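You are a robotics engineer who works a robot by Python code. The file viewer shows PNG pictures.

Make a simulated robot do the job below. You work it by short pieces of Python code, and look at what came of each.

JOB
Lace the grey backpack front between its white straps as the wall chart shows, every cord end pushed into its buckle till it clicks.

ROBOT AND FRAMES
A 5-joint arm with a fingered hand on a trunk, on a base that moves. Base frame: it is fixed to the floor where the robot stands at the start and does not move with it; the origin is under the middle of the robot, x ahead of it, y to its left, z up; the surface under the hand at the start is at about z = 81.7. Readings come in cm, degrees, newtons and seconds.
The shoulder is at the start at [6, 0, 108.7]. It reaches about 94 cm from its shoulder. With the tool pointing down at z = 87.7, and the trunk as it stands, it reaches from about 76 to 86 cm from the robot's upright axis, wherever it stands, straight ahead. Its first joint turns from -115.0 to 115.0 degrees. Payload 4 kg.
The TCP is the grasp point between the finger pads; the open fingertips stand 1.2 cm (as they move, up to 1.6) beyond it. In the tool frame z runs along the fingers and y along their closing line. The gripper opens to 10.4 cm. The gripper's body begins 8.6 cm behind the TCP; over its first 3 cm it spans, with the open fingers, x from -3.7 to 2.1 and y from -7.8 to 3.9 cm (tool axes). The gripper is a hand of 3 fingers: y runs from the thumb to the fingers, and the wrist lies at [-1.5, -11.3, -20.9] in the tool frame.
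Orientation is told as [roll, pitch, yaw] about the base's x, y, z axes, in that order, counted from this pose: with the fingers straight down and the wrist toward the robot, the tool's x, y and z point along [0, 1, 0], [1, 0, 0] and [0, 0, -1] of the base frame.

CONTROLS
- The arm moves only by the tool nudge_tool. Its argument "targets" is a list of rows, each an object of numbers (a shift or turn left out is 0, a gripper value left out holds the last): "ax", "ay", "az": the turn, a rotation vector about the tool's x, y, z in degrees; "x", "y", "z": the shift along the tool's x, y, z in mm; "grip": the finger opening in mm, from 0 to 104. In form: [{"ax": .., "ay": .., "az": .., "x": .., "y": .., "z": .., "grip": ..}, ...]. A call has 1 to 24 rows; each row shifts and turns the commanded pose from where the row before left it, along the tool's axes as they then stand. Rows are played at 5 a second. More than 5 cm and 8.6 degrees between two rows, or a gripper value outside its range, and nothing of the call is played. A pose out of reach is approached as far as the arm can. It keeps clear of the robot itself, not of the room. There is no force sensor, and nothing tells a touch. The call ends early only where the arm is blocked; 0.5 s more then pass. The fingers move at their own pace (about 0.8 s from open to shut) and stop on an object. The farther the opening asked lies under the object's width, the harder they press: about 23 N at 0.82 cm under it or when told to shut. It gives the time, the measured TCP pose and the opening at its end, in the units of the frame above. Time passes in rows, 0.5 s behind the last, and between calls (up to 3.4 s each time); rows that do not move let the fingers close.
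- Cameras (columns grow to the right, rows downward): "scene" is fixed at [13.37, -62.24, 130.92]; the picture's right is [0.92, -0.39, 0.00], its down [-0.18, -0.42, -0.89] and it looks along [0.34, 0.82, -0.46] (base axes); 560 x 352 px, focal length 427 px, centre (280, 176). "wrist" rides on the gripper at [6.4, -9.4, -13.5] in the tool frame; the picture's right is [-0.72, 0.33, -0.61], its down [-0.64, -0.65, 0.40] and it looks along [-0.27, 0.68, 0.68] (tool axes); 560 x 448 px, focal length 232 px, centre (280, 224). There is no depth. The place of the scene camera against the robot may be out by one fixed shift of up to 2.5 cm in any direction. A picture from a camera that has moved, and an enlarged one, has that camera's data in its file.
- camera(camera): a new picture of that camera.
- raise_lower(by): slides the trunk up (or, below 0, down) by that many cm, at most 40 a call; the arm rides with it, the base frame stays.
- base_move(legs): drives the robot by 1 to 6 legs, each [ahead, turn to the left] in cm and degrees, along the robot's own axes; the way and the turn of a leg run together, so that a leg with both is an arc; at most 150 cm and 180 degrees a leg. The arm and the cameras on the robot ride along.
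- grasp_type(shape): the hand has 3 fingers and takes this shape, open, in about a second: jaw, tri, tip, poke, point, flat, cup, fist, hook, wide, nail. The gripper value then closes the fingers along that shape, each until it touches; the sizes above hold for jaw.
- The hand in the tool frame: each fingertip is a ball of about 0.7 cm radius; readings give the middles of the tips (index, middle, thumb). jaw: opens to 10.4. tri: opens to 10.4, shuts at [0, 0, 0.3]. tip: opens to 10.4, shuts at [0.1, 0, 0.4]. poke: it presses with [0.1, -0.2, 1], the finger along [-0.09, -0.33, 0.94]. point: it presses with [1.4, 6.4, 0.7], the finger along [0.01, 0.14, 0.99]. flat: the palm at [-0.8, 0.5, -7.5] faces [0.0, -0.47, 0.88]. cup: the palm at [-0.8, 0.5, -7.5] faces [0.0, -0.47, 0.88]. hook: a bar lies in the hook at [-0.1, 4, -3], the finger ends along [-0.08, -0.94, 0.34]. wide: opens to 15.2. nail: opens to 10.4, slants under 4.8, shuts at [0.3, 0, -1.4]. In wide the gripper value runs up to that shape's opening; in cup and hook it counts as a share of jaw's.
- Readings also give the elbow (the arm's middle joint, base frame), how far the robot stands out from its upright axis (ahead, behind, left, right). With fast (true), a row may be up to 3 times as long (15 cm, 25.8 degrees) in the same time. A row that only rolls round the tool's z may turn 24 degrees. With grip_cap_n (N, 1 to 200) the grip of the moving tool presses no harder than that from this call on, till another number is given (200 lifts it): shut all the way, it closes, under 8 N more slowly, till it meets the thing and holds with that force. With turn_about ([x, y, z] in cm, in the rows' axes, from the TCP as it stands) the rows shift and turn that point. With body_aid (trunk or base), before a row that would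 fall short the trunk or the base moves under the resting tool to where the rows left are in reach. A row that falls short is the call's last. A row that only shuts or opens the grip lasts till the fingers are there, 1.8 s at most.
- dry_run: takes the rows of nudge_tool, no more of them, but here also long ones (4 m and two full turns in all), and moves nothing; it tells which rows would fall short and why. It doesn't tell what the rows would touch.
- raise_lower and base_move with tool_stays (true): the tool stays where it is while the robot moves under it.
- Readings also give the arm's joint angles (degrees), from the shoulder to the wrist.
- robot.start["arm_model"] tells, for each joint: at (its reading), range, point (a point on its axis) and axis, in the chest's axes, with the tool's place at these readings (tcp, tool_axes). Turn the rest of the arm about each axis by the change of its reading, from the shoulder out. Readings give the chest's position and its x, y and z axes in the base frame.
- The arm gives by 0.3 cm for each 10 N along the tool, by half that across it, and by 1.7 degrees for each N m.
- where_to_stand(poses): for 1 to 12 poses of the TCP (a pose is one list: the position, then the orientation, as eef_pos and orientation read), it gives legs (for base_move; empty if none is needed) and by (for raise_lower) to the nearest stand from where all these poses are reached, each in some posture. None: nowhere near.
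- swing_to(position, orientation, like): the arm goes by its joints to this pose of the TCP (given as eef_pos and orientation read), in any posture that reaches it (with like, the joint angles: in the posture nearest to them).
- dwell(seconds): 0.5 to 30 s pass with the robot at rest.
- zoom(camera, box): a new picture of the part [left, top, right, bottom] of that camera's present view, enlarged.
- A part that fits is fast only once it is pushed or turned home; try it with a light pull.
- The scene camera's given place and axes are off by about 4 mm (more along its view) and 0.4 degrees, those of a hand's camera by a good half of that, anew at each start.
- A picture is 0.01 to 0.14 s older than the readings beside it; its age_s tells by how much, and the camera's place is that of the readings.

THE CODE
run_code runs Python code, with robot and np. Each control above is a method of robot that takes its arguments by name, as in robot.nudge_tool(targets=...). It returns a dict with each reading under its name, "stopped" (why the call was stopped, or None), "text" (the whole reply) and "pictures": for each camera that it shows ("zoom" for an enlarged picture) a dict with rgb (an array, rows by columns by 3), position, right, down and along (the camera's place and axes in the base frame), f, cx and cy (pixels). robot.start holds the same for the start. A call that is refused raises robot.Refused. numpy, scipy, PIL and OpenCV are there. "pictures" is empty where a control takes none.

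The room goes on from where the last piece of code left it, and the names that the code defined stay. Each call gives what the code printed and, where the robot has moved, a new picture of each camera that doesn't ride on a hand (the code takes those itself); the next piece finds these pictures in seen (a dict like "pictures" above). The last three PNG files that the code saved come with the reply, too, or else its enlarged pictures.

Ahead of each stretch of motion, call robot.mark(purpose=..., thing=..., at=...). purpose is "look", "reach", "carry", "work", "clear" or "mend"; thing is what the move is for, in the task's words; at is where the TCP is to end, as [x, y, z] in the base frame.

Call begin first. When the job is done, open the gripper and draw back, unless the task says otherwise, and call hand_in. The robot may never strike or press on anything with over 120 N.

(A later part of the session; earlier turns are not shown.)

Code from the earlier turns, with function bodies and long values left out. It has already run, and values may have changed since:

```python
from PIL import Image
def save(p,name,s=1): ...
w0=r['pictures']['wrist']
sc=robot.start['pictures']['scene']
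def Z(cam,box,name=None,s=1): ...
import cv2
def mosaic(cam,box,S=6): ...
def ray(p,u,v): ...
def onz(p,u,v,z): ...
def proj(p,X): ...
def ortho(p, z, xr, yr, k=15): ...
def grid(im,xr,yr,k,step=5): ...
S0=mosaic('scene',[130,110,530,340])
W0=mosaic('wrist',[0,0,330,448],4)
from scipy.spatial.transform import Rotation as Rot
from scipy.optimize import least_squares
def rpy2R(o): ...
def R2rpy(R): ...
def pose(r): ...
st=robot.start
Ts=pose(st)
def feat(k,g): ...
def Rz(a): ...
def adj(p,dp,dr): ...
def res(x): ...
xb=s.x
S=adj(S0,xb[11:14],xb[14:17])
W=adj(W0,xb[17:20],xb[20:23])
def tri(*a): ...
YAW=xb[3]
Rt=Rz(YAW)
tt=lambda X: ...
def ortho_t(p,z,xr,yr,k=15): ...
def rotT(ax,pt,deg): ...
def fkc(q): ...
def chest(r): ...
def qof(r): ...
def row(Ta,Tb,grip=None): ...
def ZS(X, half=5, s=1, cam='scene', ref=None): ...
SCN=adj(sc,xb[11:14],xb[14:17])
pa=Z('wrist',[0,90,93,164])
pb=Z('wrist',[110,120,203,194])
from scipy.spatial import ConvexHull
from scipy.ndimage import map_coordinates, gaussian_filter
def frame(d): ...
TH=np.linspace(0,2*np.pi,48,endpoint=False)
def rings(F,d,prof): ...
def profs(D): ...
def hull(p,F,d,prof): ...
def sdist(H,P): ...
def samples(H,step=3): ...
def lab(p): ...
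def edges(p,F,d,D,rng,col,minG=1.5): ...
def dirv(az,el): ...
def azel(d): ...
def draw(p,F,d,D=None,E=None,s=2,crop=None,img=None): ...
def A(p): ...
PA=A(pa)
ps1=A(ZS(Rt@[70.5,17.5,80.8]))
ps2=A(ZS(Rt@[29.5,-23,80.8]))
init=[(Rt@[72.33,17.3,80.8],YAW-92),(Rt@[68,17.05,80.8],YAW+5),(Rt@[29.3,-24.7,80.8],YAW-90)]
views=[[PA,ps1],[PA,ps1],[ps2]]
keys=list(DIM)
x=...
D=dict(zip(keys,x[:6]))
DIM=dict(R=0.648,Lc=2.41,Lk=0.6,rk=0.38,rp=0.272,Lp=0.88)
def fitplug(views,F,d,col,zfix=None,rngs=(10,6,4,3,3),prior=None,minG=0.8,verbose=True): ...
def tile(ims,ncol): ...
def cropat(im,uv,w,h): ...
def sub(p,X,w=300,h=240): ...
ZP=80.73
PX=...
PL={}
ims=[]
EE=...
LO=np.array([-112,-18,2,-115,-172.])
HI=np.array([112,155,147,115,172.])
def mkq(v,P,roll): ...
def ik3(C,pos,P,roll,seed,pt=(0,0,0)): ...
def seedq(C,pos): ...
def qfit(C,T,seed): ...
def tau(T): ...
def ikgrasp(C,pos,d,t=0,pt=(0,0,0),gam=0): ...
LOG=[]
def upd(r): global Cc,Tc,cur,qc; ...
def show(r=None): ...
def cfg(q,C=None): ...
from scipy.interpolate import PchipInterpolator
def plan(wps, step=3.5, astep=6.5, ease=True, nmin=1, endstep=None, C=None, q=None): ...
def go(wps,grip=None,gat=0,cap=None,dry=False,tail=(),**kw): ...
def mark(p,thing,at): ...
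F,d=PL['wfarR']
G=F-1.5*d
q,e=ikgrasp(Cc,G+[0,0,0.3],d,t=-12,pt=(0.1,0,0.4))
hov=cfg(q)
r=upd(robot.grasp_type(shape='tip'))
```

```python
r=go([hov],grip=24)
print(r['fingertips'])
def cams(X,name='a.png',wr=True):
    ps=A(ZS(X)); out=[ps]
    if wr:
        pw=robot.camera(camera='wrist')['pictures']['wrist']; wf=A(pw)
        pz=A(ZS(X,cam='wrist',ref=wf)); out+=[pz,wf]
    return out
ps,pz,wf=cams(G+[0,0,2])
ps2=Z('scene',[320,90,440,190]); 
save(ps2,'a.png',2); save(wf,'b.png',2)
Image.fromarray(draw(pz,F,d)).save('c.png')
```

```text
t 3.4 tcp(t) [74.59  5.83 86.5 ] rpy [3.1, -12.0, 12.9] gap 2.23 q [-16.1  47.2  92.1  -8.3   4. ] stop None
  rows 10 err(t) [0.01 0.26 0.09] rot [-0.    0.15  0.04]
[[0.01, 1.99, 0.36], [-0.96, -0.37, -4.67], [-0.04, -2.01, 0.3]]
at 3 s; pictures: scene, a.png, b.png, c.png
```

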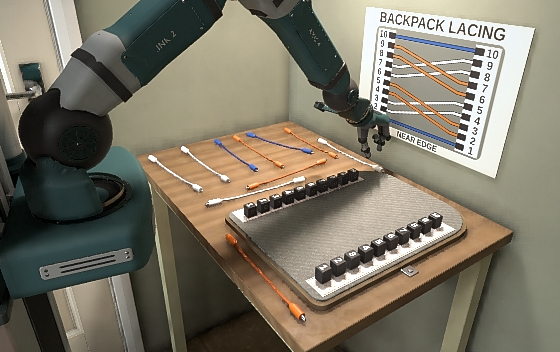

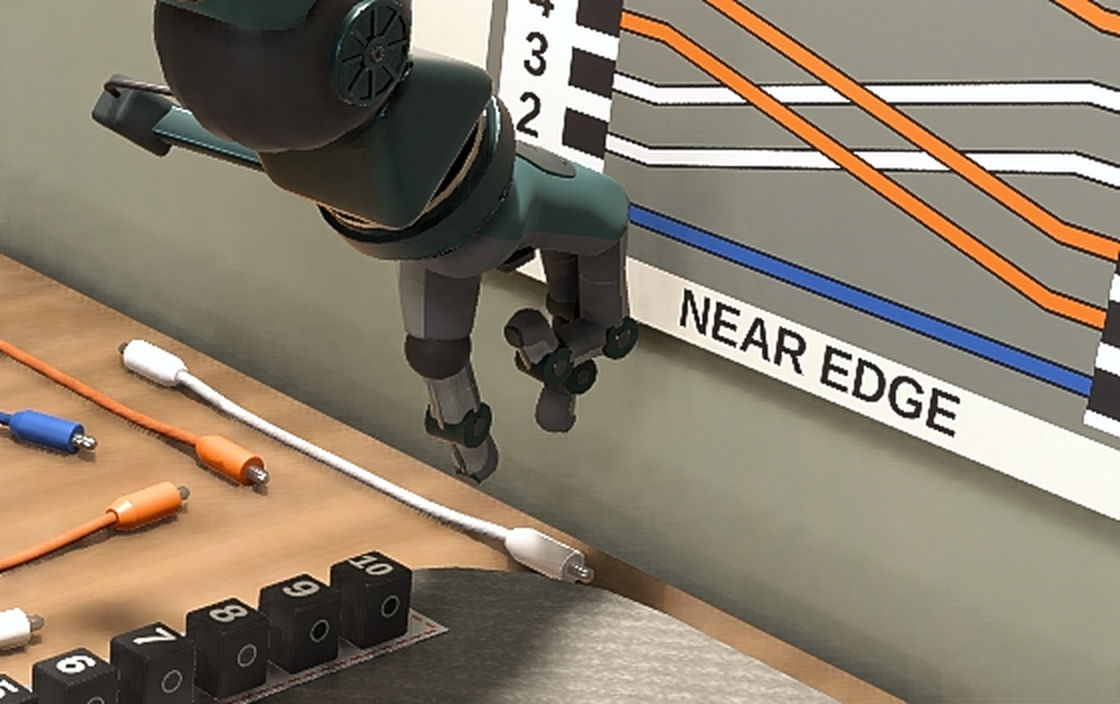

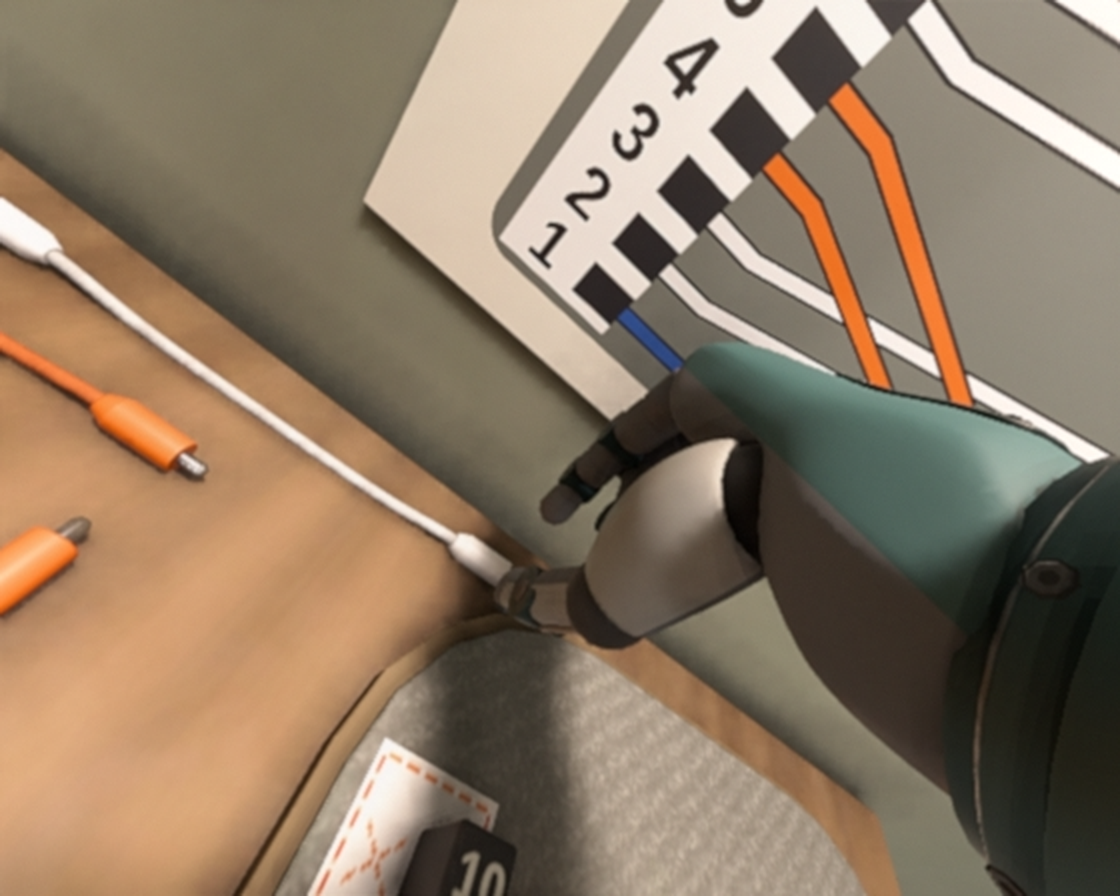

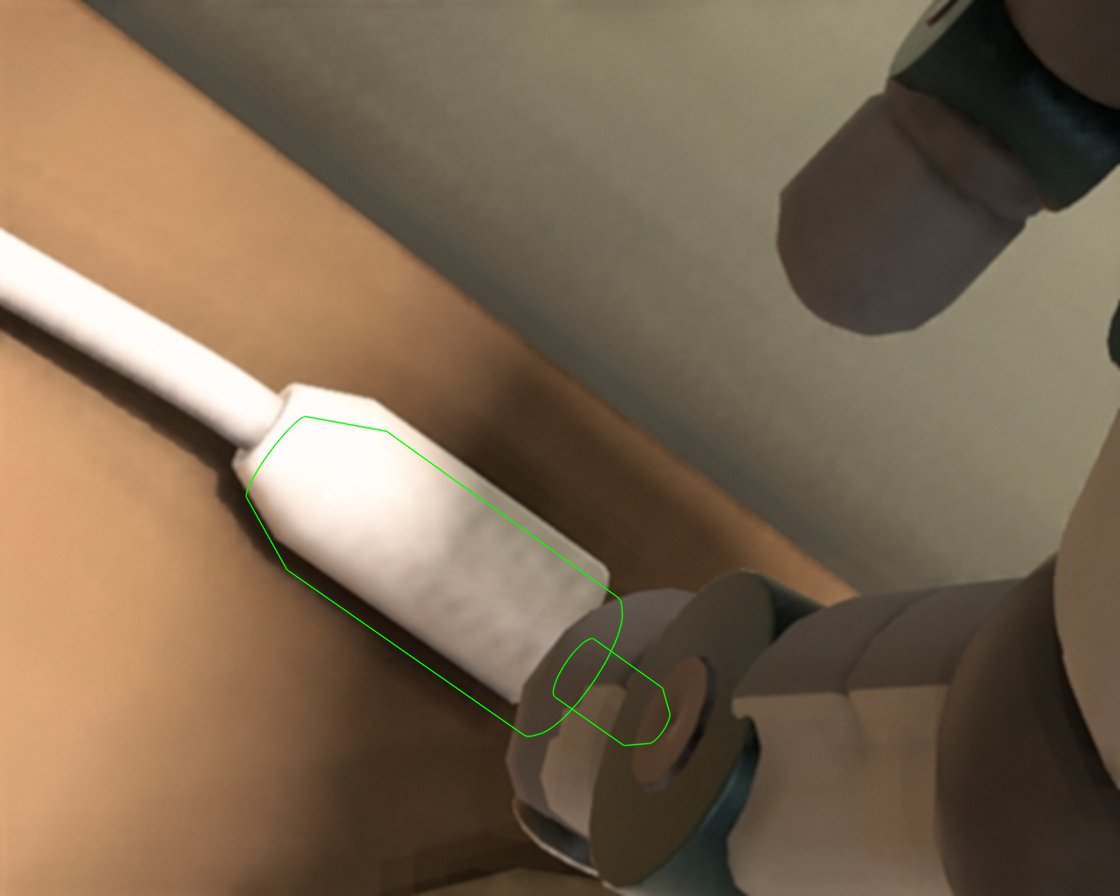

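```python
BP=tt(xb[:3]); PITCH,VF,HH,VX,VI,VO,UL=xb[4:11]
print(BP,xb[4:11].round(3))
def bw(P): return (np.array(P,float)+BP)@Rt.T   # backpack frame -> base
def wb(X): return tt(X)-BP
def gray(p):
    if '_g' not in p: p['_g']=cv2.cvtColor(p['rgb'],cv2.COLOR_RGB2GRAY).astype(np.float32)
    return p['_g']
def rect(p,c,e1,e2,half,k,ch=None):
    n=int(half*k); a=np.arange(-n,n+1)/k
    P=np.array(c)+a[None,:,None]*np.array(e1)+a[:,None,None]*np.array(e2)
    uv=(proj(p,bw(P))-0.5).astype(np.float32)
    return cv2.remap(gray(p) if ch is None else ch,uv[...,0],uv[...,1],cv2.INTER_LINEAR)
E1,E2=(0,-1,0),(-1,0,0)
for z in np.arange(2.3,2.75,0.05):
    o=[]
    for s_,i in [(1,5),(1,7),(1,9),(1,10),(-1,4),(-1,5),(-1,10)]:
        c=[(i-5.5)*PITCH,s_*(VF+1.05),z]
        a=rect(S,c,E1,E2,0.8,30); b=rect(W,c,E1,E2,0.8,30); o.append(np.corrcoef(a.ravel(),b.ravel())[0,1])
    print(round(z,2),np.round(o,2))
ims=[]
for p,s_ in ((S,1),(W,1),(S,-1),(W,-1)):
    for i in range(1,11):
        im=rect(p,[(i-5.5)*PITCH,s_*(VF+1.05),2.55],E1,E2,1.5,50,p['rgb']); im[75,::2]=(0,255,0); im[::2,75]=(0,255,0); ims.append(im)
Image.fromarray(tile(ims,10)).save('a.png')
```

```text
[50.97 -8.92 81.75] [ 3.2  10.95  1.54 13.87 10.58 15.17 16.95]
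2.3 [ 0.04  0.11  0.35  0.17 -0.07 -0.01  0.01]
2.35 [-0.04  0.09  0.29  0.11 -0.03 -0.03  0.02]
2.4 [-0.1   0.04  0.25  0.    0.07 -0.01 -0.01]
2.45 [-0.08  0.02  0.25 -0.07  0.15  0.08 -0.03]
2.5 [0.06 0.12 0.36 0.02 0.25 0.31 0.11]
2.55 [0.31 0.38 0.56 0.29 0.5  0.63 0.48]
2.6 [0.62 0.73 0.79 0.69 0.86 0.88 0.84]
2.65 [0.83 0.95 0.93 0.95 0.88 0.79 0.8 ]
2.7 [0.73 0.78 0.8  0.8  0.51 0.43 0.36]
2.75 [ 0.44  0.39  0.48  0.37  0.24  0.05 -0.06]
at 3 s; pictures: a.png
```

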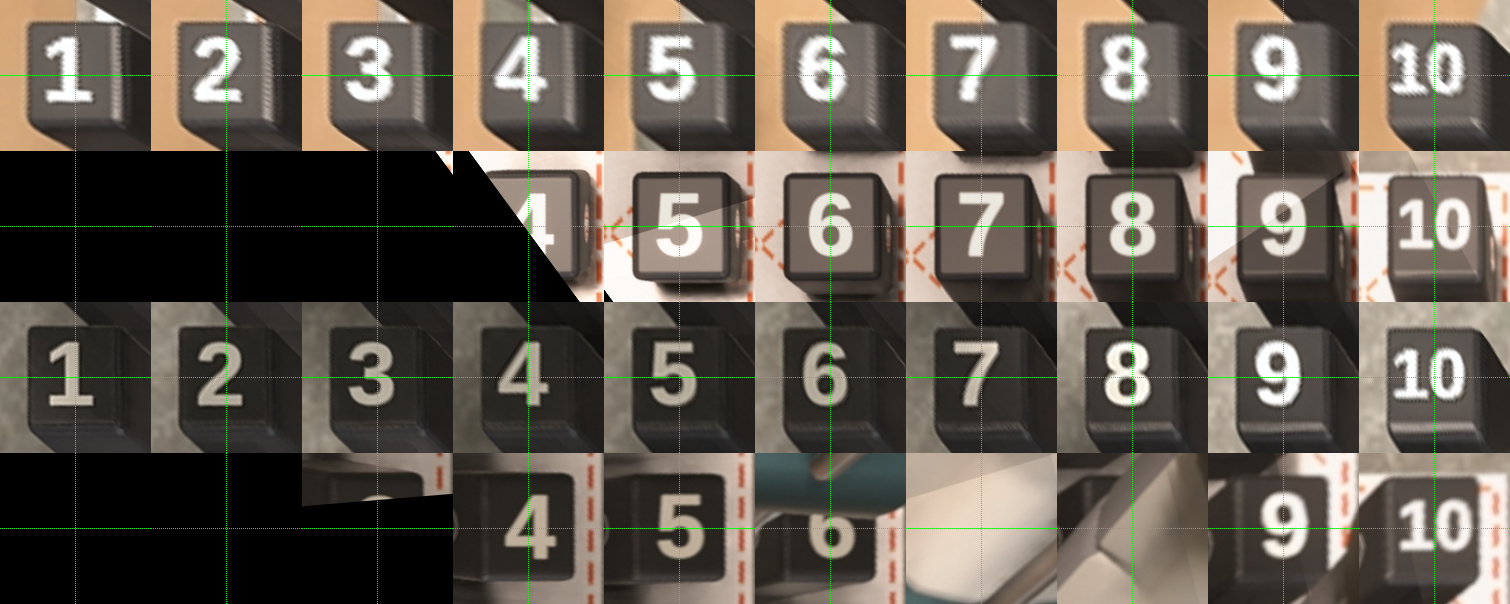

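```python
KK=30; MAP={}
HT=2.64
for i in range(1,11):
    t_=rect(S,[(i-5.5)*3.2,-12.0,HT],E1,E2,0.85,KK)
    for s_ in (1,-1): MAP[('N',s_,i)]=dict(e1=E1,e2=E2,half=0.85,T=t_,n=(0,0,1))
tx=np.mean([rect(S,[(i-5.5)*3.2,-VX,0],E1,E2,0.75,KK) for i in (1,2,3,4,5)],0); tx=(tx+tx[::-1]+tx[:,::-1]+tx[::-1,::-1])/4
n=int(0.55*KK); a=np.arange(-n,n+1)/KK; rr=np.hypot(*np.meshgrid(a,a))
tr=np.exp(-0.5*((rr-0.375)/0.04)**2).astype(np.float32)
for i in range(1,11):
    for s_ in (1,-1):
        MAP[('X',s_,i)]=dict(e1=E1,e2=E2,half=0.75,T=tx,n=(0,0,1))
        MAP[('O',s_,i)]=dict(e1=(1,0,0),e2=(0,0,-1),half=0.55,T=tr,n=(0,-s_,0))
GP=np.array([12.0,HT,VX,10.95,1.54,0,0.])
FREE={}
def fpos(k,g=None,fr=None):
    g=GP if g is None else g
    if k[0]=='C': return (FREE if fr is None else fr)[k]
    t_,s_,i=k; u=(i-5.5)*3.2
    if t_=='N': return np.array([u+g[5],s_*g[0]+g[6],g[1]])
    if t_=='X': return np.array([u,s_*g[2],0])
    return np.array([u,s_*g[3],g[4]])
# chart points
uw=80.67-BP[0]
cim=rect(W,[uw,10-BP[1],97-BP[2]],E1,(0,0,-1),10,KK)
pts=cv2.goodFeaturesToTrack(cim,40,0.08,45,blockSize=15)[:,0]
for j,(a,b) in enumerate(pts):
    c=np.array([uw,10-BP[1]-(a-300)/KK,97-BP[2]-(b-300)/KK]); uv=proj(W,bw(c))
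    if not(60<uv[0]<1260 and 60<uv[1]<700): continue
    FREE[('C',0,j)]=c; MAP[('C',0,j)]=dict(e1=E1,e2=(0,0,-1),half=0.7,T=rect(W,c,E1,(0,0,-1),0.7,KK),n=(-1,0,0))
def match(p,srch=0.6,thr=0.72):
    obs=[]; h,w=p['rgb'].shape[:2]; cp=wb(p['position'])
    for k,m in MAP.items():
        c=fpos(k); v=cp-c; dist=np.linalg.norm(v); cs=v@np.array(m['n'])/dist
        if cs<0.3 or (bw(c)-p['position'])@p['along']<3: continue
        cor=proj(p,bw([c+a*m['half']*np.array(m['e1'])+b*m['half']*np.array(m['e2']) for a in(-1,1) for b in(-1,1)]))
        if cor.min()<3 or cor[:,0].max()>w-3 or cor[:,1].max()>h-3: continue
        res_=p['f']/((bw(c)-p['position'])@p['along'])*cs
        if res_<(11 if k[0]=='O' else 6): continue
        im=rect(p,c,m['e1'],m['e2'],m['half']+srch,KK)
        sg=max(0.6,0.8*KK/res_)
        M=cv2.matchTemplate(gaussian_filter(im,0.8),gaussian_filter(m['T'],sg),cv2.TM_CCOEFF_NORMED)
        j,i=np.unravel_index(M.argmax(),M.shape)
        if M[j,i]<(thr if k[0]!='C' else 0.88) or min(i,j)<1 or i>M.shape[1]-2 or j>M.shape[0]-2: continue
        di=0.5*(M[j,i-1]-M[j,i+1])/(M[j,i-1]-2*M[j,i]+M[j,i+1]); dj=0.5*(M[j-1,i]-M[j+1,i])/(M[j-1,i]-2*M[j,i]+M[j+1,i])
        P=c+(i+di-(M.shape[1]-1)/2)/KK*np.array(m['e1'])+(j+dj-(M.shape[0]-1)/2)/KK*np.array(m['e2'])
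        uv=proj(p,bw(P)); obs.append((k,(uv-[p['cx'],p['cy']])/p['f'],max(0.012/dist,0.25/p['f'])))
    return obs
def camT(p):
    q=adj(p,np.zeros(3),np.zeros(3)); T=np.eye(4); T[:3,:3]=np.c_[q['right'],q['down'],q['along']]; T[:3,3]=q['position']; return T
def dT(x):
    T=np.eye(4); T[:3,:3]=Rot.from_rotvec(np.radians(x[3:6])).as_matrix(); T[:3,3]=x[:3]; return T
def setcam(p,T):
    q=dict(p); q['position']=T[:3,3].copy(); q['right'],q['down'],q['along']=T[:3,:3].T.copy(); return q
TS0=camT(sc); TSC=camT(S); HE=np.zeros(6)
Tcam_tool=np.linalg.inv(Ts)@camT(w0)
def isS(p): return p['position'][1]<-60 and p['position'][2]>128
def A(p):
    if isS(p): return setcam(p,TSC)
    return setcam(p,camT(p)@dT(HE))
VIEWS=[]
def addview(praw_list,Tt):
    obs={}
    for p in praw_list:
        for o in match(A(p)):
            if o[0] not in obs or o[2]<obs[o[0]][2]: obs[o[0]]=o
    VIEWS.append(dict(T=camT(praw_list[0]),Tt=Tt.copy(),obs=list(obs.values()))); print('view',len(obs),sorted(obs))
SOBS=match(S); print(len(SOBS))
addview([W0],Ts)
W1=mosaic('wrist',[100,0,440,448],2.5); addview([W1],Tc)
def ba(verbose=True):
    global HE,TSC,BP,YAW,Rt,GP,FREE,SCN
    fk=list(FREE); nv=len(VIEWS)
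    def unpack(x):
        return x[:3],x[3],x[4:11],x[11:17],x[17:23],x[23:23+6*nv].reshape(-1,6),dict(zip(fk,x[23+6*nv:].reshape(-1,3)))
    def rp(T,obs,c,R,g,fr):
        if not obs: return np.zeros(0)
        P=np.array([fpos(o[0],g,fr) for o in obs])@R.T+c; L=(P-T[:3,3])@T[:3,:3]
        e=((L[:,:2]/L[:,2:]-np.array([o[1] for o in obs]))/np.array([o[2] for o in obs])[:,None]).ravel()
        return np.sign(e)*2*np.sqrt(np.log1p((e/2)**2))
    def f(x):
        c,yaw,g,sc_,he,vs,fr=unpack(x); R=Rz(yaw)
        o=[rp(TS0@dT(sc_),SOBS,c,R,g,fr),sc_/[1.5,1.5,1.5,.3,.3,.3],he/[.2,.2,.2,.2,.2,.2],(g-GP)/0.1,[(c[2]-81.75)/0.3]]
        for v,dv in zip(VIEWS,vs):
            T=v['Tt']@dT(dv)@np.linalg.inv(v['Tt'])@v['T']@dT(he)
            o+=[rp(T,v['obs'],c,R,g,fr),dv/[.06,.06,.06,.1,.1,.1]]
        o+=[(fr[k]-FREE[k])/[0.2,.5,.5] for k in fk]
        return np.concatenate(o)
    D_=np.linalg.inv(TS0)@TSC
    x0=np.r_[Rt@BP,YAW,GP,D_[:3,3],np.degrees(Rot.from_matrix(D_[:3,:3]).as_rotvec()),HE,np.concatenate([v.get('dv',np.zeros(6)) for v in VIEWS]),np.concatenate([FREE[k] for k in fk])]
    s=least_squares(f,x0,x_scale=0.1,max_nfev=40)
    c,YAW,GP,sc_,HE,vs,FREE=unpack(s.x); Rt=Rz(YAW); BP=tt(c); TSC=TS0@dT(sc_); SCN=A(sc)
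    for v,dv in zip(VIEWS,vs): v['dv']=dv
    sd=np.sqrt(np.diag(np.linalg.inv(s.jac.T@s.jac)))
    if verbose: print('BP',BP,'+-',sd[:3],'yaw %.2f'%YAW,'g',GP.round(3),'\nscene',sc_,'HE',HE,'+-',sd[17:23],'rms %.2f'%np.sqrt(np.mean(s.fun**2)),'\n',vs[-4:])
PLB={k:(wb(F_),tt(d_)) for k,(F_,d_) in PL.items()}; ZPB=ZP-BP[2]
ba()
```

```text
38
view 29 [('C', 0, 0), ('C', 0, 3), ('C', 0, 4), ('C', 0, 5), ('C', 0, 6), ('C', 0, 7), ('C', 0, 8), ('C', 0, 9), ('C', 0, 10), ('C', 0, 11), ('C', 0, 12), ('C', 0, 14), ('C', 0, 15), ('C', 0, 16), ('C', 0, 18), ('N', -1, 4), ('N', -1, 5), ('N', -1, 6), ('N', -1, 9), ('N', -1, 10), ('N', 1, 5), ('N', 1, 6), ('N', 1, 7), ('N', 1, 8), ('N', 1, 9), ('N', 1, 10), ('O', -1, 4), ('O', -1, 5), ('O', -1, 9)]
view 12 [('C', 0, 0), ('C', 0, 3), ('C', 0, 4), ('C', 0, 7), ('C', 0, 8), ('C', 0, 9), ('C', 0, 10), ('C', 0, 11), ('C', 0, 14), ('C', 0, 15), ('C', 0, 16), ('C', 0, 18)]
BP [50.94 -8.82 81.87] +- [0.18 0.19 0.16] yaw 11.88 g [11.97  2.6  13.89 10.96  1.46  0.02 -0.02] 
scene [-1.39  0.62  0.29 -0.02 -0.29 -0.4 ] HE [-0.04  0.02 -0.15 -0.    0.09  0.01] +- [0.18 0.17 0.16 0.12 0.1  0.11] rms 0.41 
 [[ 0.06  0.02 -0.01 -0.01  0.01  0.  ]
 [-0.05 -0.03  0.   -0.01 -0.02  0.01]]
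at 3 s; pictures: 079_zoom.png, 080_zoom.png, 081_zoom.png
```

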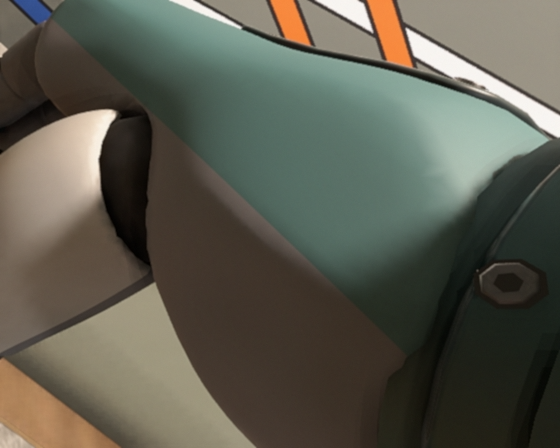

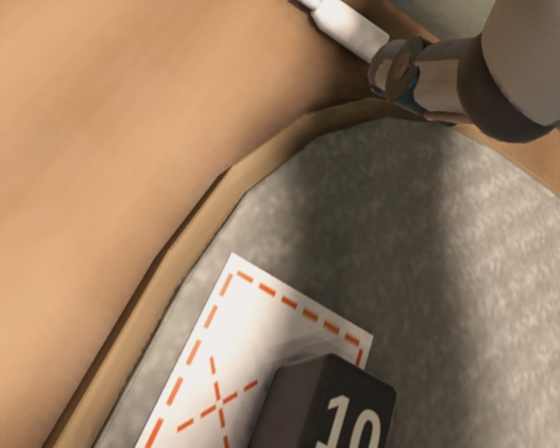

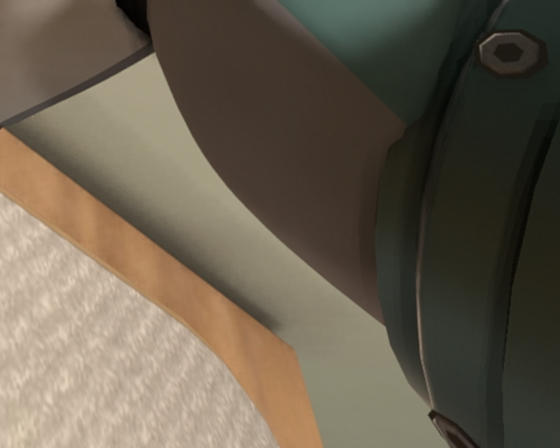

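```python
def redch(p):
    if '_r' not in p:
        a=p['rgb'].astype(np.float32); p['_r']=(a[...,0]-a[...,2])/(a[...,0]+a[...,2]+20)*100
    return p['_r']
n=int(0.75*KK); a=np.arange(-n,n+1)/KK; XX,YY=np.meshgrid(a,a)
S=A(S0); W=A(W0)
tx=np.mean([rect(W,[(i-5.5)*3.2,VX,0],E1,E2,0.75,KK,redch(W)) for i in (7,8,9)],0); tx=(tx+tx[::-1]+tx[:,::-1]+tx[::-1,::-1])/4
for k in MAP:
    if k[0]=='X': MAP[k]['T']=tx
def match(p,srch=0.6,thr=0.72):
    obs=[]; h,w=p['rgb'].shape[:2]; cp=wb(p['position'])
    for k,m in MAP.items():
        c=fpos(k); v=cp-c; dist=np.linalg.norm(v); cs=v@np.array(m['n'])/dist
        if cs<0.3 or (bw(c)-p['position'])@p['along']<3: continue
        cor=proj(p,bw([c+a*m['half']*np.array(m['e1'])+b*m['half']*np.array(m['e2']) for a in(-1,1) for b in(-1,1)]))
        if cor.min()<3 or cor[:,0].max()>w-3 or cor[:,1].max()>h-3: continue
        res_=p['f']/((bw(c)-p['position'])@p['along'])*cs
        if res_<(11 if k[0]=='O' else 6): continue
        im=rect(p,c,m['e1'],m['e2'],m['half']+srch,KK,redch(p) if k[0]=='X' else None)
        sg=max(0.6,0.8*KK/res_)
        M=cv2.matchTemplate(gaussian_filter(im,0.8),gaussian_filter(m['T'],sg),cv2.TM_CCOEFF_NORMED)
        j,i=np.unravel_index(M.argmax(),M.shape)
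        if M[j,i]<{'C':0.88,'N':0.8,'X':0.6,'O':0.65}[k[0]] or min(i,j)<1 or i>M.shape[1]-2 or j>M.shape[0]-2: continue
        di=0.5*(M[j,i-1]-M[j,i+1])/(M[j,i-1]-2*M[j,i]+M[j,i+1]); dj=0.5*(M[j-1,i]-M[j+1,i])/(M[j-1,i]-2*M[j,i]+M[j+1,i])
        P=c+(i+di-(M.shape[1]-1)/2)/KK*np.array(m['e1'])+(j+dj-(M.shape[0]-1)/2)/KK*np.array(m['e2'])
        uv=proj(p,bw(P)); obs.append((k,(uv-[p['cx'],p['cy']])/p['f'],max(0.012/dist,0.25/p['f'])))
    return obs
VIEWS.clear(); SOBS=match(S); print(len(SOBS),sorted(o[0] for o in SOBS if o[0][0]!='N'))
addview([W0],Ts); addview([W1],Tc); ba()
def raw_zoom(X,cam):
    return ZS(X,cam=cam,ref=SCN if cam=='scene' else dict(setcam({},Tc@Tcam_tool),f=231.5,cx=280,cy=224))
def tips(): return [Tc[:3,:3]@np.array(t)+Tc[:3,3] for t in cur['fingertips']]
def drawtips(p,im,s=2,r=0.7):
    for t in (tips()[0],tips()[2]):
        d_,a,b=frame(t-p['position']); P=t+r*(np.outer(np.cos(TH),a)+np.outer(np.sin(TH),b))
        cv2.polylines(im,[np.round((proj(p,P)*s-0.5)*8).astype(np.int32)],True,(0,255,255),1,cv2.LINE_AA,3)
    return im
S=A(S0)
zs=raw_zoom(G+[0,0,2.5],'scene'); zw=raw_zoom(G+[0,0,2],'wrist')
v=[A(zs),A(zw),A(pb)]
F,d,EE=fitplug(v,bw(PLB['wfarR'][0]),Rt@PLB['wfarR'][1],'w',rngs=(12,8,4,3)); print(tt(F),azel(tt(d)),wb(F))
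Image.fromarray(drawtips(v[0],draw(v[0],F,d,E=EE[0]))).save('a.png')
Image.fromarray(drawtips(v[1],draw(v[1],F,d,E=EE[1]))).save('b.png')
```

```text
47 [('C', 0, 5), ('C', 0, 6), ('C', 0, 11), ('C', 0, 12), ('C', 0, 14), ('C', 0, 15), ('C', 0, 16), ('O', 1, 1), ('O', 1, 2), ('O', 1, 3), ('O', 1, 4), ('O', 1, 5), ('O', 1, 6), ('O', 1, 7), ('O', 1, 8), ('O', 1, 9), ('O', 1, 10), ('X', -1, 1), ('X', -1, 2), ('X', -1, 3), ('X', -1, 4), ('X', -1, 5), ('X', -1, 6), ('X', -1, 7), ('X', -1, 8), ('X', -1, 9), ('X', -1, 10)]
view 33 [('C', 0, 0), ('C', 0, 3), ('C', 0, 4), ('C', 0, 5), ('C', 0, 6), ('C', 0, 7), ('C', 0, 8), ('C', 0, 9), ('C', 0, 10), ('C', 0, 11), ('C', 0, 12), ('C', 0, 14), ('C', 0, 15), ('C', 0, 16), ('C', 0, 18), ('N', -1, 4), ('N', -1, 5), ('N', -1, 9), ('N', -1, 10), ('N', 1, 5), ('N', 1, 6), ('N', 1, 7), ('N', 1, 8), ('N', 1, 9), ('N', 1, 10), ('O', -1, 4), ('O', -1, 5), ('O', -1, 9), ('X', 1, 6), ('X', 1, 7), ('X', 1, 8), ('X', 1, 9), ('X', 1, 10)]
view 12 [('C', 0, 0), ('C', 0, 3), ('C', 0, 4), ('C', 0, 7), ('C', 0, 8), ('C', 0, 9), ('C', 0, 10), ('C', 0, 11), ('C', 0, 14), ('C', 0, 15), ('C', 0, 16), ('C', 0, 18)]
BP [50.93 -8.86 81.83] +- [0.18 0.19 0.16] yaw 11.91 g [11.97  2.63 13.87 10.95  1.5   0.04 -0.02] 
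scene [-1.4   0.64  0.24 -0.02 -0.28 -0.42] HE [-0.03  0.03 -0.14  0.01  0.08  0.01] +- [0.18 0.17 0.16 0.12 0.1  0.11] rms 0.51 
 [[ 0.06  0.02 -0.01 -0.02  0.01  0.01]
 [-0.05 -0.03  0.   -0.   -0.02 -0.01]]
n [[33, 5], [110, 7], [18, 9]] rms 0.46
[76.75  4.35 80.8 ] (np.float64(-91.98367171552997), np.float64(3.75528636241487)) [25.81 13.21 -1.03]
at 3 s; pictures: a.png, b.png
```

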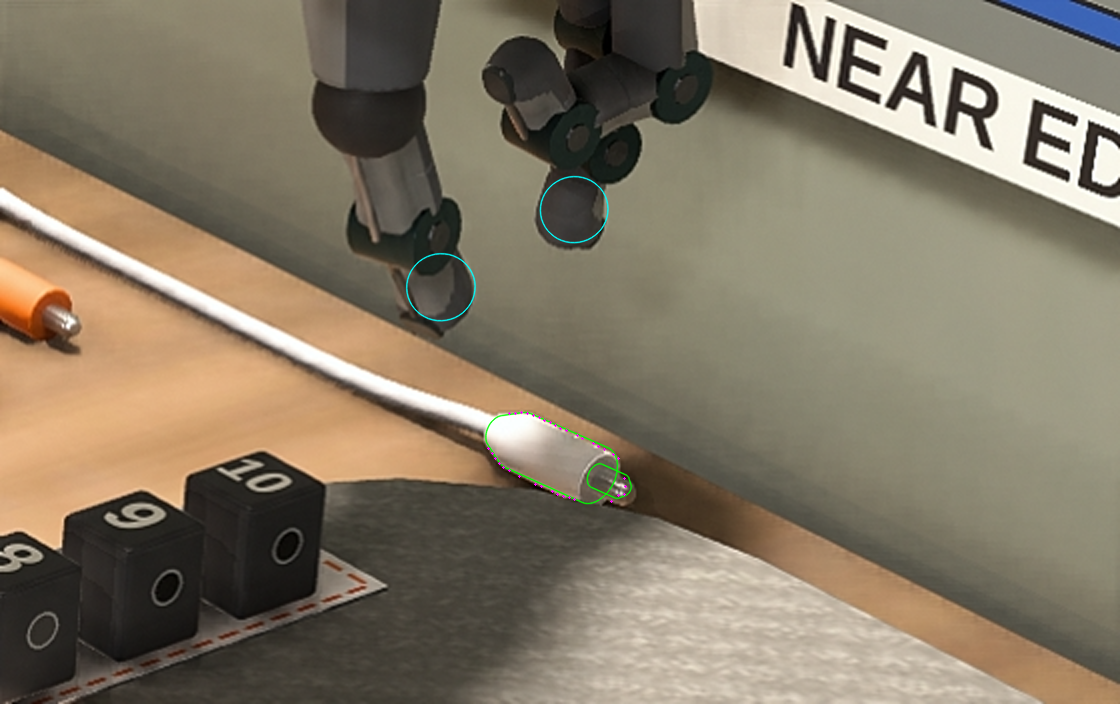

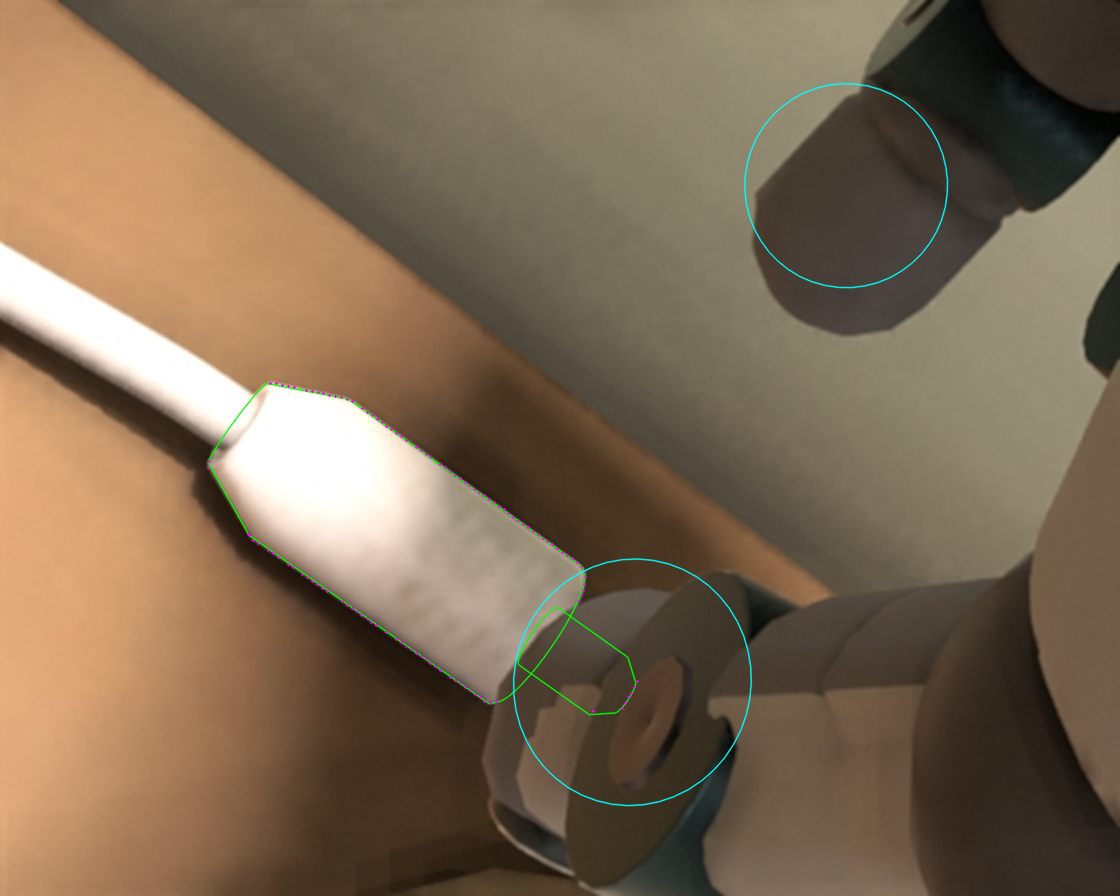

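```python
def ontool(p,u,v,x):
    Ti=np.linalg.inv(Tc); o=Ti[:3,:3]@p['position']+Ti[:3,3]; d_=Ti[:3,:3]@ray(p,u,v); return o+d_*(x-o[0])/d_[0]
pz_=A(zs)
for nm,uv,x in [('mid PIP',(685,88),-2.3),('mid PIP',(685,88),-1.9),('mid DIP',(576,137),-1.8),('idx DIP',(619,154),-0.7),('thumb IP',(439,236),-0.8),('nail',(436,335),-0.3),('idx tip',(570,214),0),('th tip',(440,295),0)]:
    print(nm,ontool(pz_,uv[0]/2,uv[1]/2,x))
for x in (-2.5,-1.5): print('palm',ontool(A(ps2),630/2,215/2,x),ontool(A(ps2),628/2,300/2,x))
print('chart',[ (FREE[k]+BP)[0].round(2) for k in FREE][:8])
X,e=tri((pz_,(570/2,214/2)),(A(zw),(848/2,238/2))); print((np.linalg.inv(Tc)@np.r_[X,1])[:3],e)
```

```text
mid PIP [-2.3   2.76 -3.31]
mid PIP [-1.9   3.21 -2.92]
mid DIP [-1.8   0.11 -3.17]
idx DIP [-0.7   2.57 -1.08]
thumb IP [-0.8  -2.8  -1.74]
nail [-0.3  -2.43  1.18]
idx tip [0.   1.86 0.4 ]
th tip [ 0.   -2.    0.52]
palm [-2.5   2.79 -8.36] [-2.5   2.78 -4.97]
palm [-1.5   3.91 -7.49] [-1.5   3.89 -4.04]
chart [np.float64(80.67), np.float64(80.66), np.float64(80.66), np.float64(80.66), np.float64(80.66), np.float64(80.64), np.float64(80.67), np.float64(80.65)]
[-0.15  1.65  0.28] [0.054, 0.054]
at 3 s; pictures: none, as the robot has not moved
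```

```python
PP=np.array([0.0,0,0.35])
d=Rt@dirv(-90.3,0); F[2]=80.72; G=F-1.5*d
q,e=ikgrasp(Cc,G+[0,0,0.33],d,t=-8,pt=PP); g1=cfg(q); print(q,e)
mid=g1.copy(); mid[:3]+=Rt@[-0.2,0,1.8]
mark('reach','white cord (far), right end',g1)
r=go([mid,g1],step=2.0,nmin=4)
zs=raw_zoom(G+[0,0,1.5],'scene'); zw=raw_zoom(G,'wrist')
v=[A(zs),A(zw)]
Image.fromarray(drawtips(v[0],draw(v[0],F,d))).save('a.png')
Image.fromarray(drawtips(v[1],draw(v[1],F,d))).save('b.png')
```

```text
[-16.14  56.7   81.31  -3.18   5.63] 6.370964575813919e-14
t 4.8 tcp(t) [76.77  5.73 81.56] rpy [3.8, -8.1, 11.6] gap 2.25 q [-16.1  56.5  81.4  -3.    5.5] stop None
  rows 5 err(t) [ 0.07 -0.09  0.16] rot [-0.1  -0.23 -0.  ]
at 5 s; pictures: scene, a.png, b.png
```

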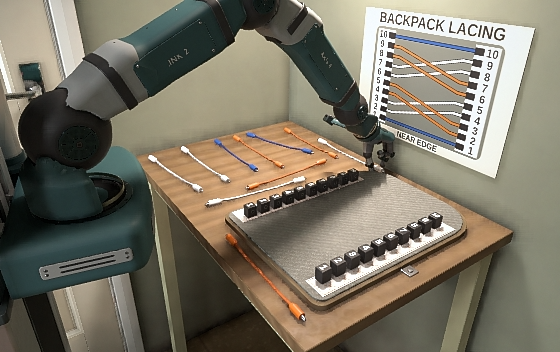

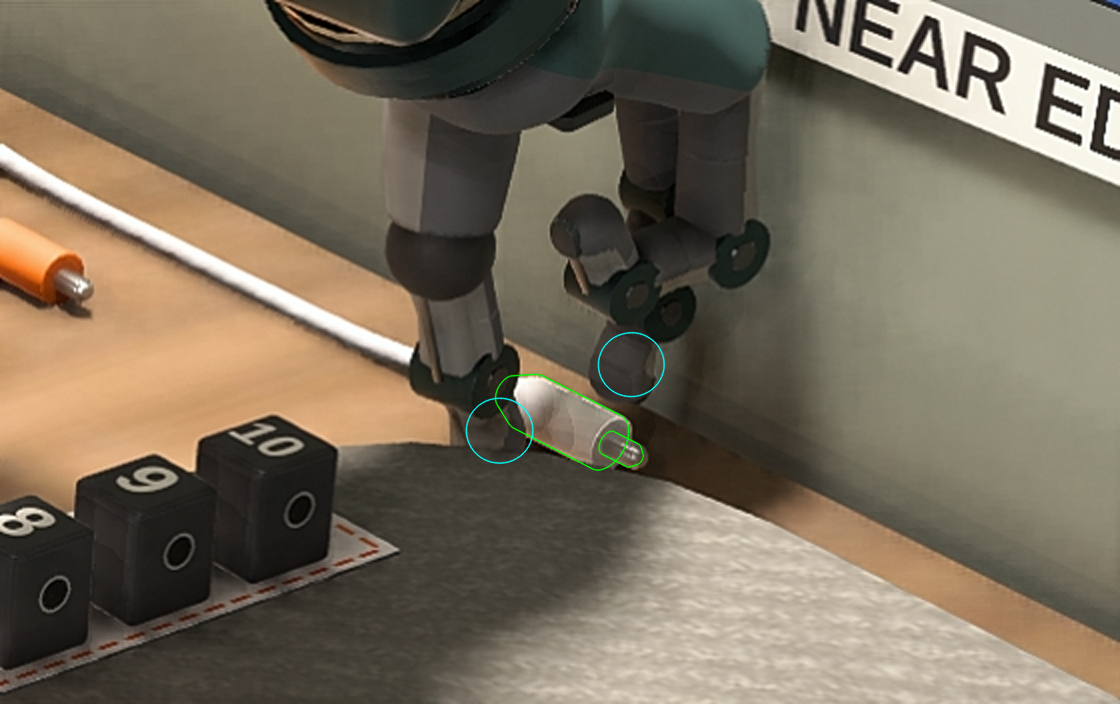

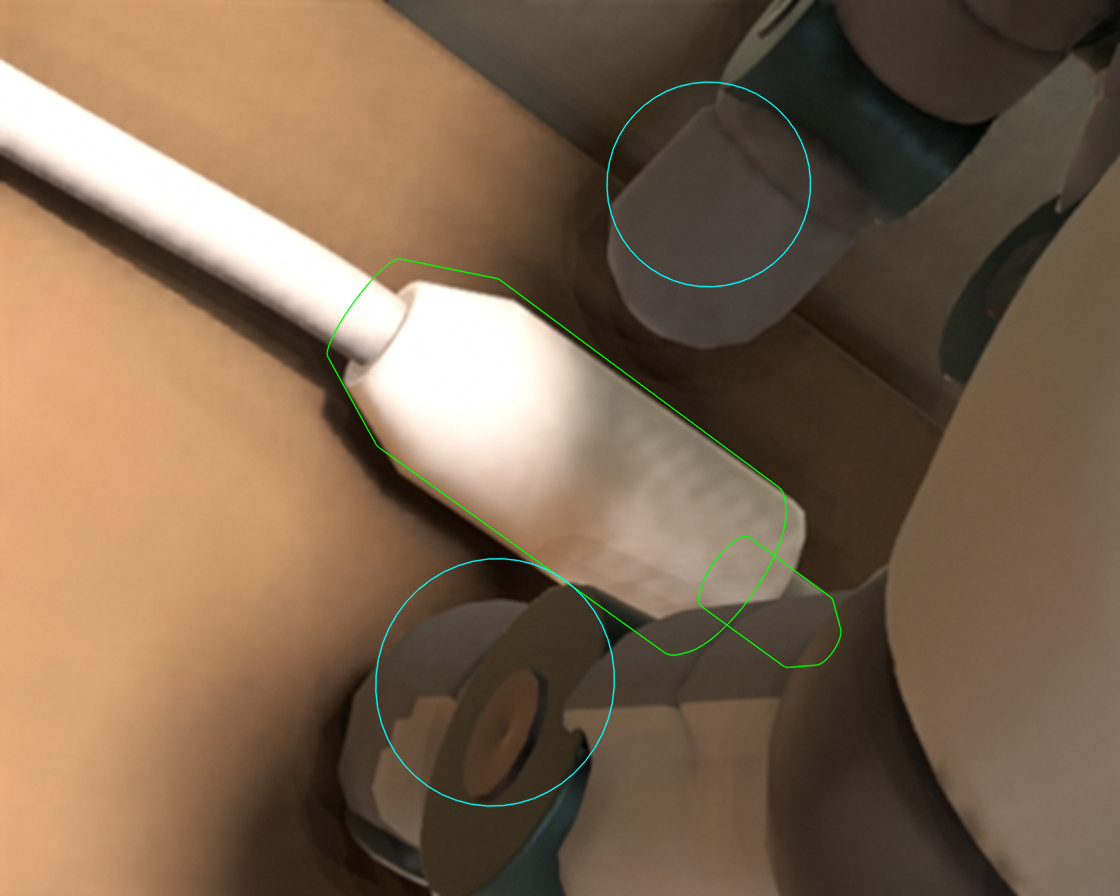

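```python
print(cur['fingertips'])
r=upd(robot.nudge_tool(targets=[dict(grip=0)])); show(); print(r['fingertips'])
zs=raw_zoom(G+[0,0,1.5],'scene'); zw=raw_zoom(G,'wrist')
v=[A(zs),A(zw)]
Image.fromarray(drawtips(v[0],draw(v[0],F,d))).save('a.png')
Image.fromarray(drawtips(v[1],draw(v[1],F,d))).save('b.png')
```

```text
[[0.01, 1.99, 0.36], [-0.96, -0.37, -4.67], [-0.04, -2.01, 0.3]]
t 6.2 tcp(t) [76.84  5.75 81.52] rpy [3.8, -8.2, 11.7] gap 0.75 q [-16.1  56.5  81.5  -3.3   5.5] stop None
[[0.17, 0.95, 0.23], [-0.84, -0.26, -5.2], [-0.38, -0.78, 0.12]]
at 6 s; pictures: scene, a.png, b.png
```

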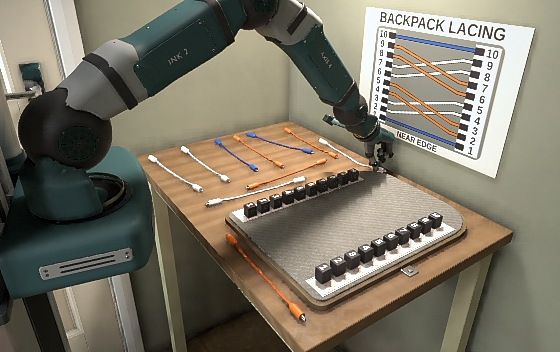

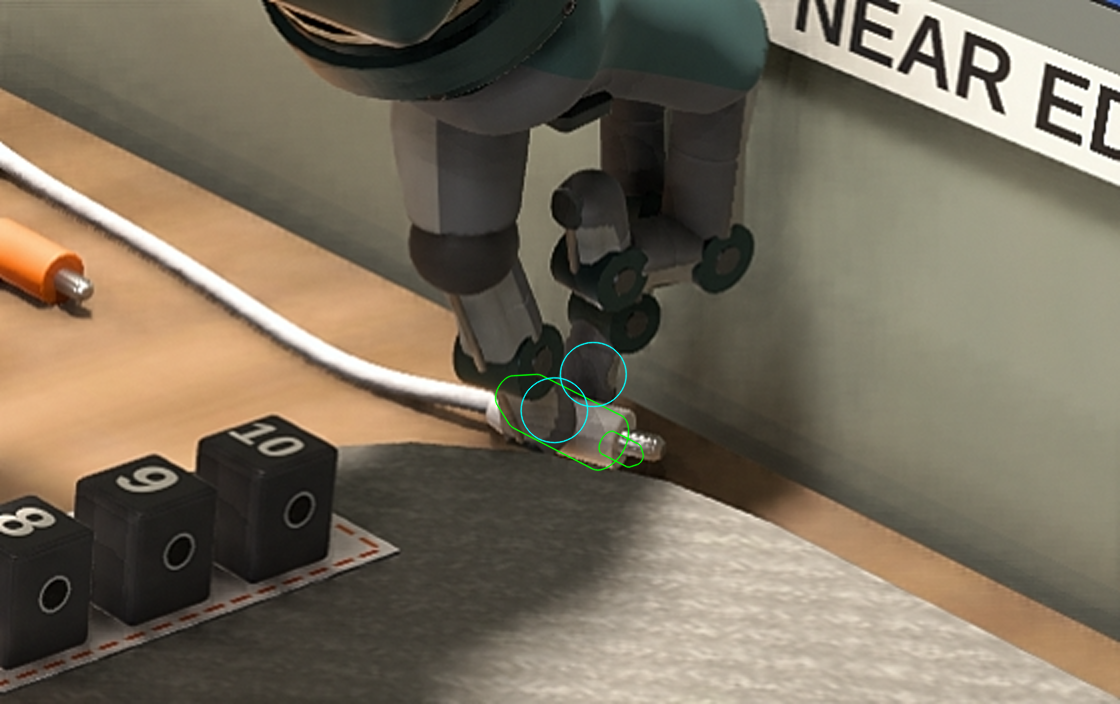

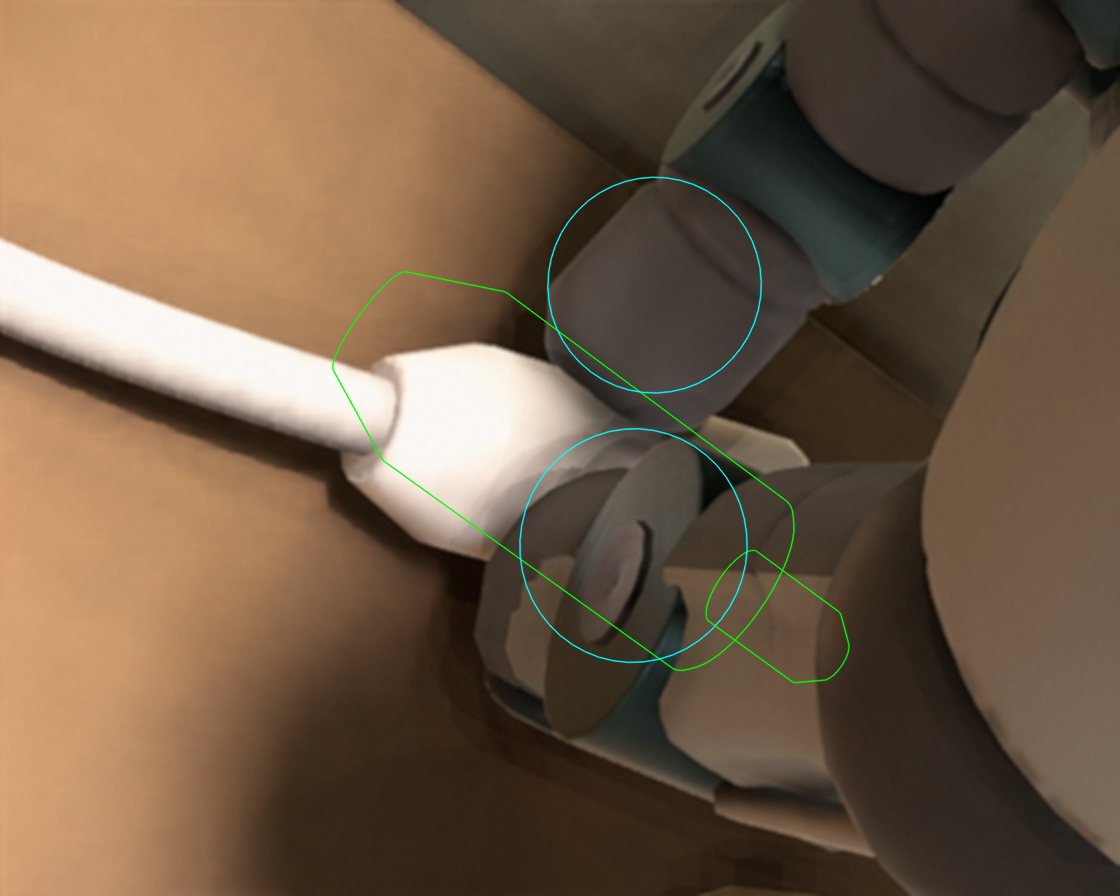

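```python
d1=Rt@dirv(-70,0)
F1,d1,EE=fitplug(v,G+1.5*d1,d1,'w',rngs=(14,10,6,4,3)); print(tt(F1),azel(tt(d1)))
def intool(F,d,T=None):
    T=Tc if T is None else T
    return T[:3,:3].T@(F-T[:3,3]),T[:3,:3].T@d
print(intool(F1-1.5*d1,d1)); print([tt(t) for t in tips()])
Image.fromarray(drawtips(v[0],draw(v[0],F1,d1,E=EE[0]))).save('a.png')
Image.fromarray(drawtips(v[1],draw(v[1],F1,d1,E=EE[1]))).save('b.png')
```

```text
n [[12, 11], [51, 9]] rms 0.52
[77.43  4.34 80.54] (np.float64(-64.86568486117143), np.float64(-2.9261900461441503))
(array([-0.11, -0.18,  0.88]), array([-0.91,  0.42,  0.05]))
[array([77.81,  5.93, 81.44]), array([75.85,  4.57, 86.56]), array([76.09,  5.38, 81.27])]
at 6 s; pictures: a.png, b.png
```

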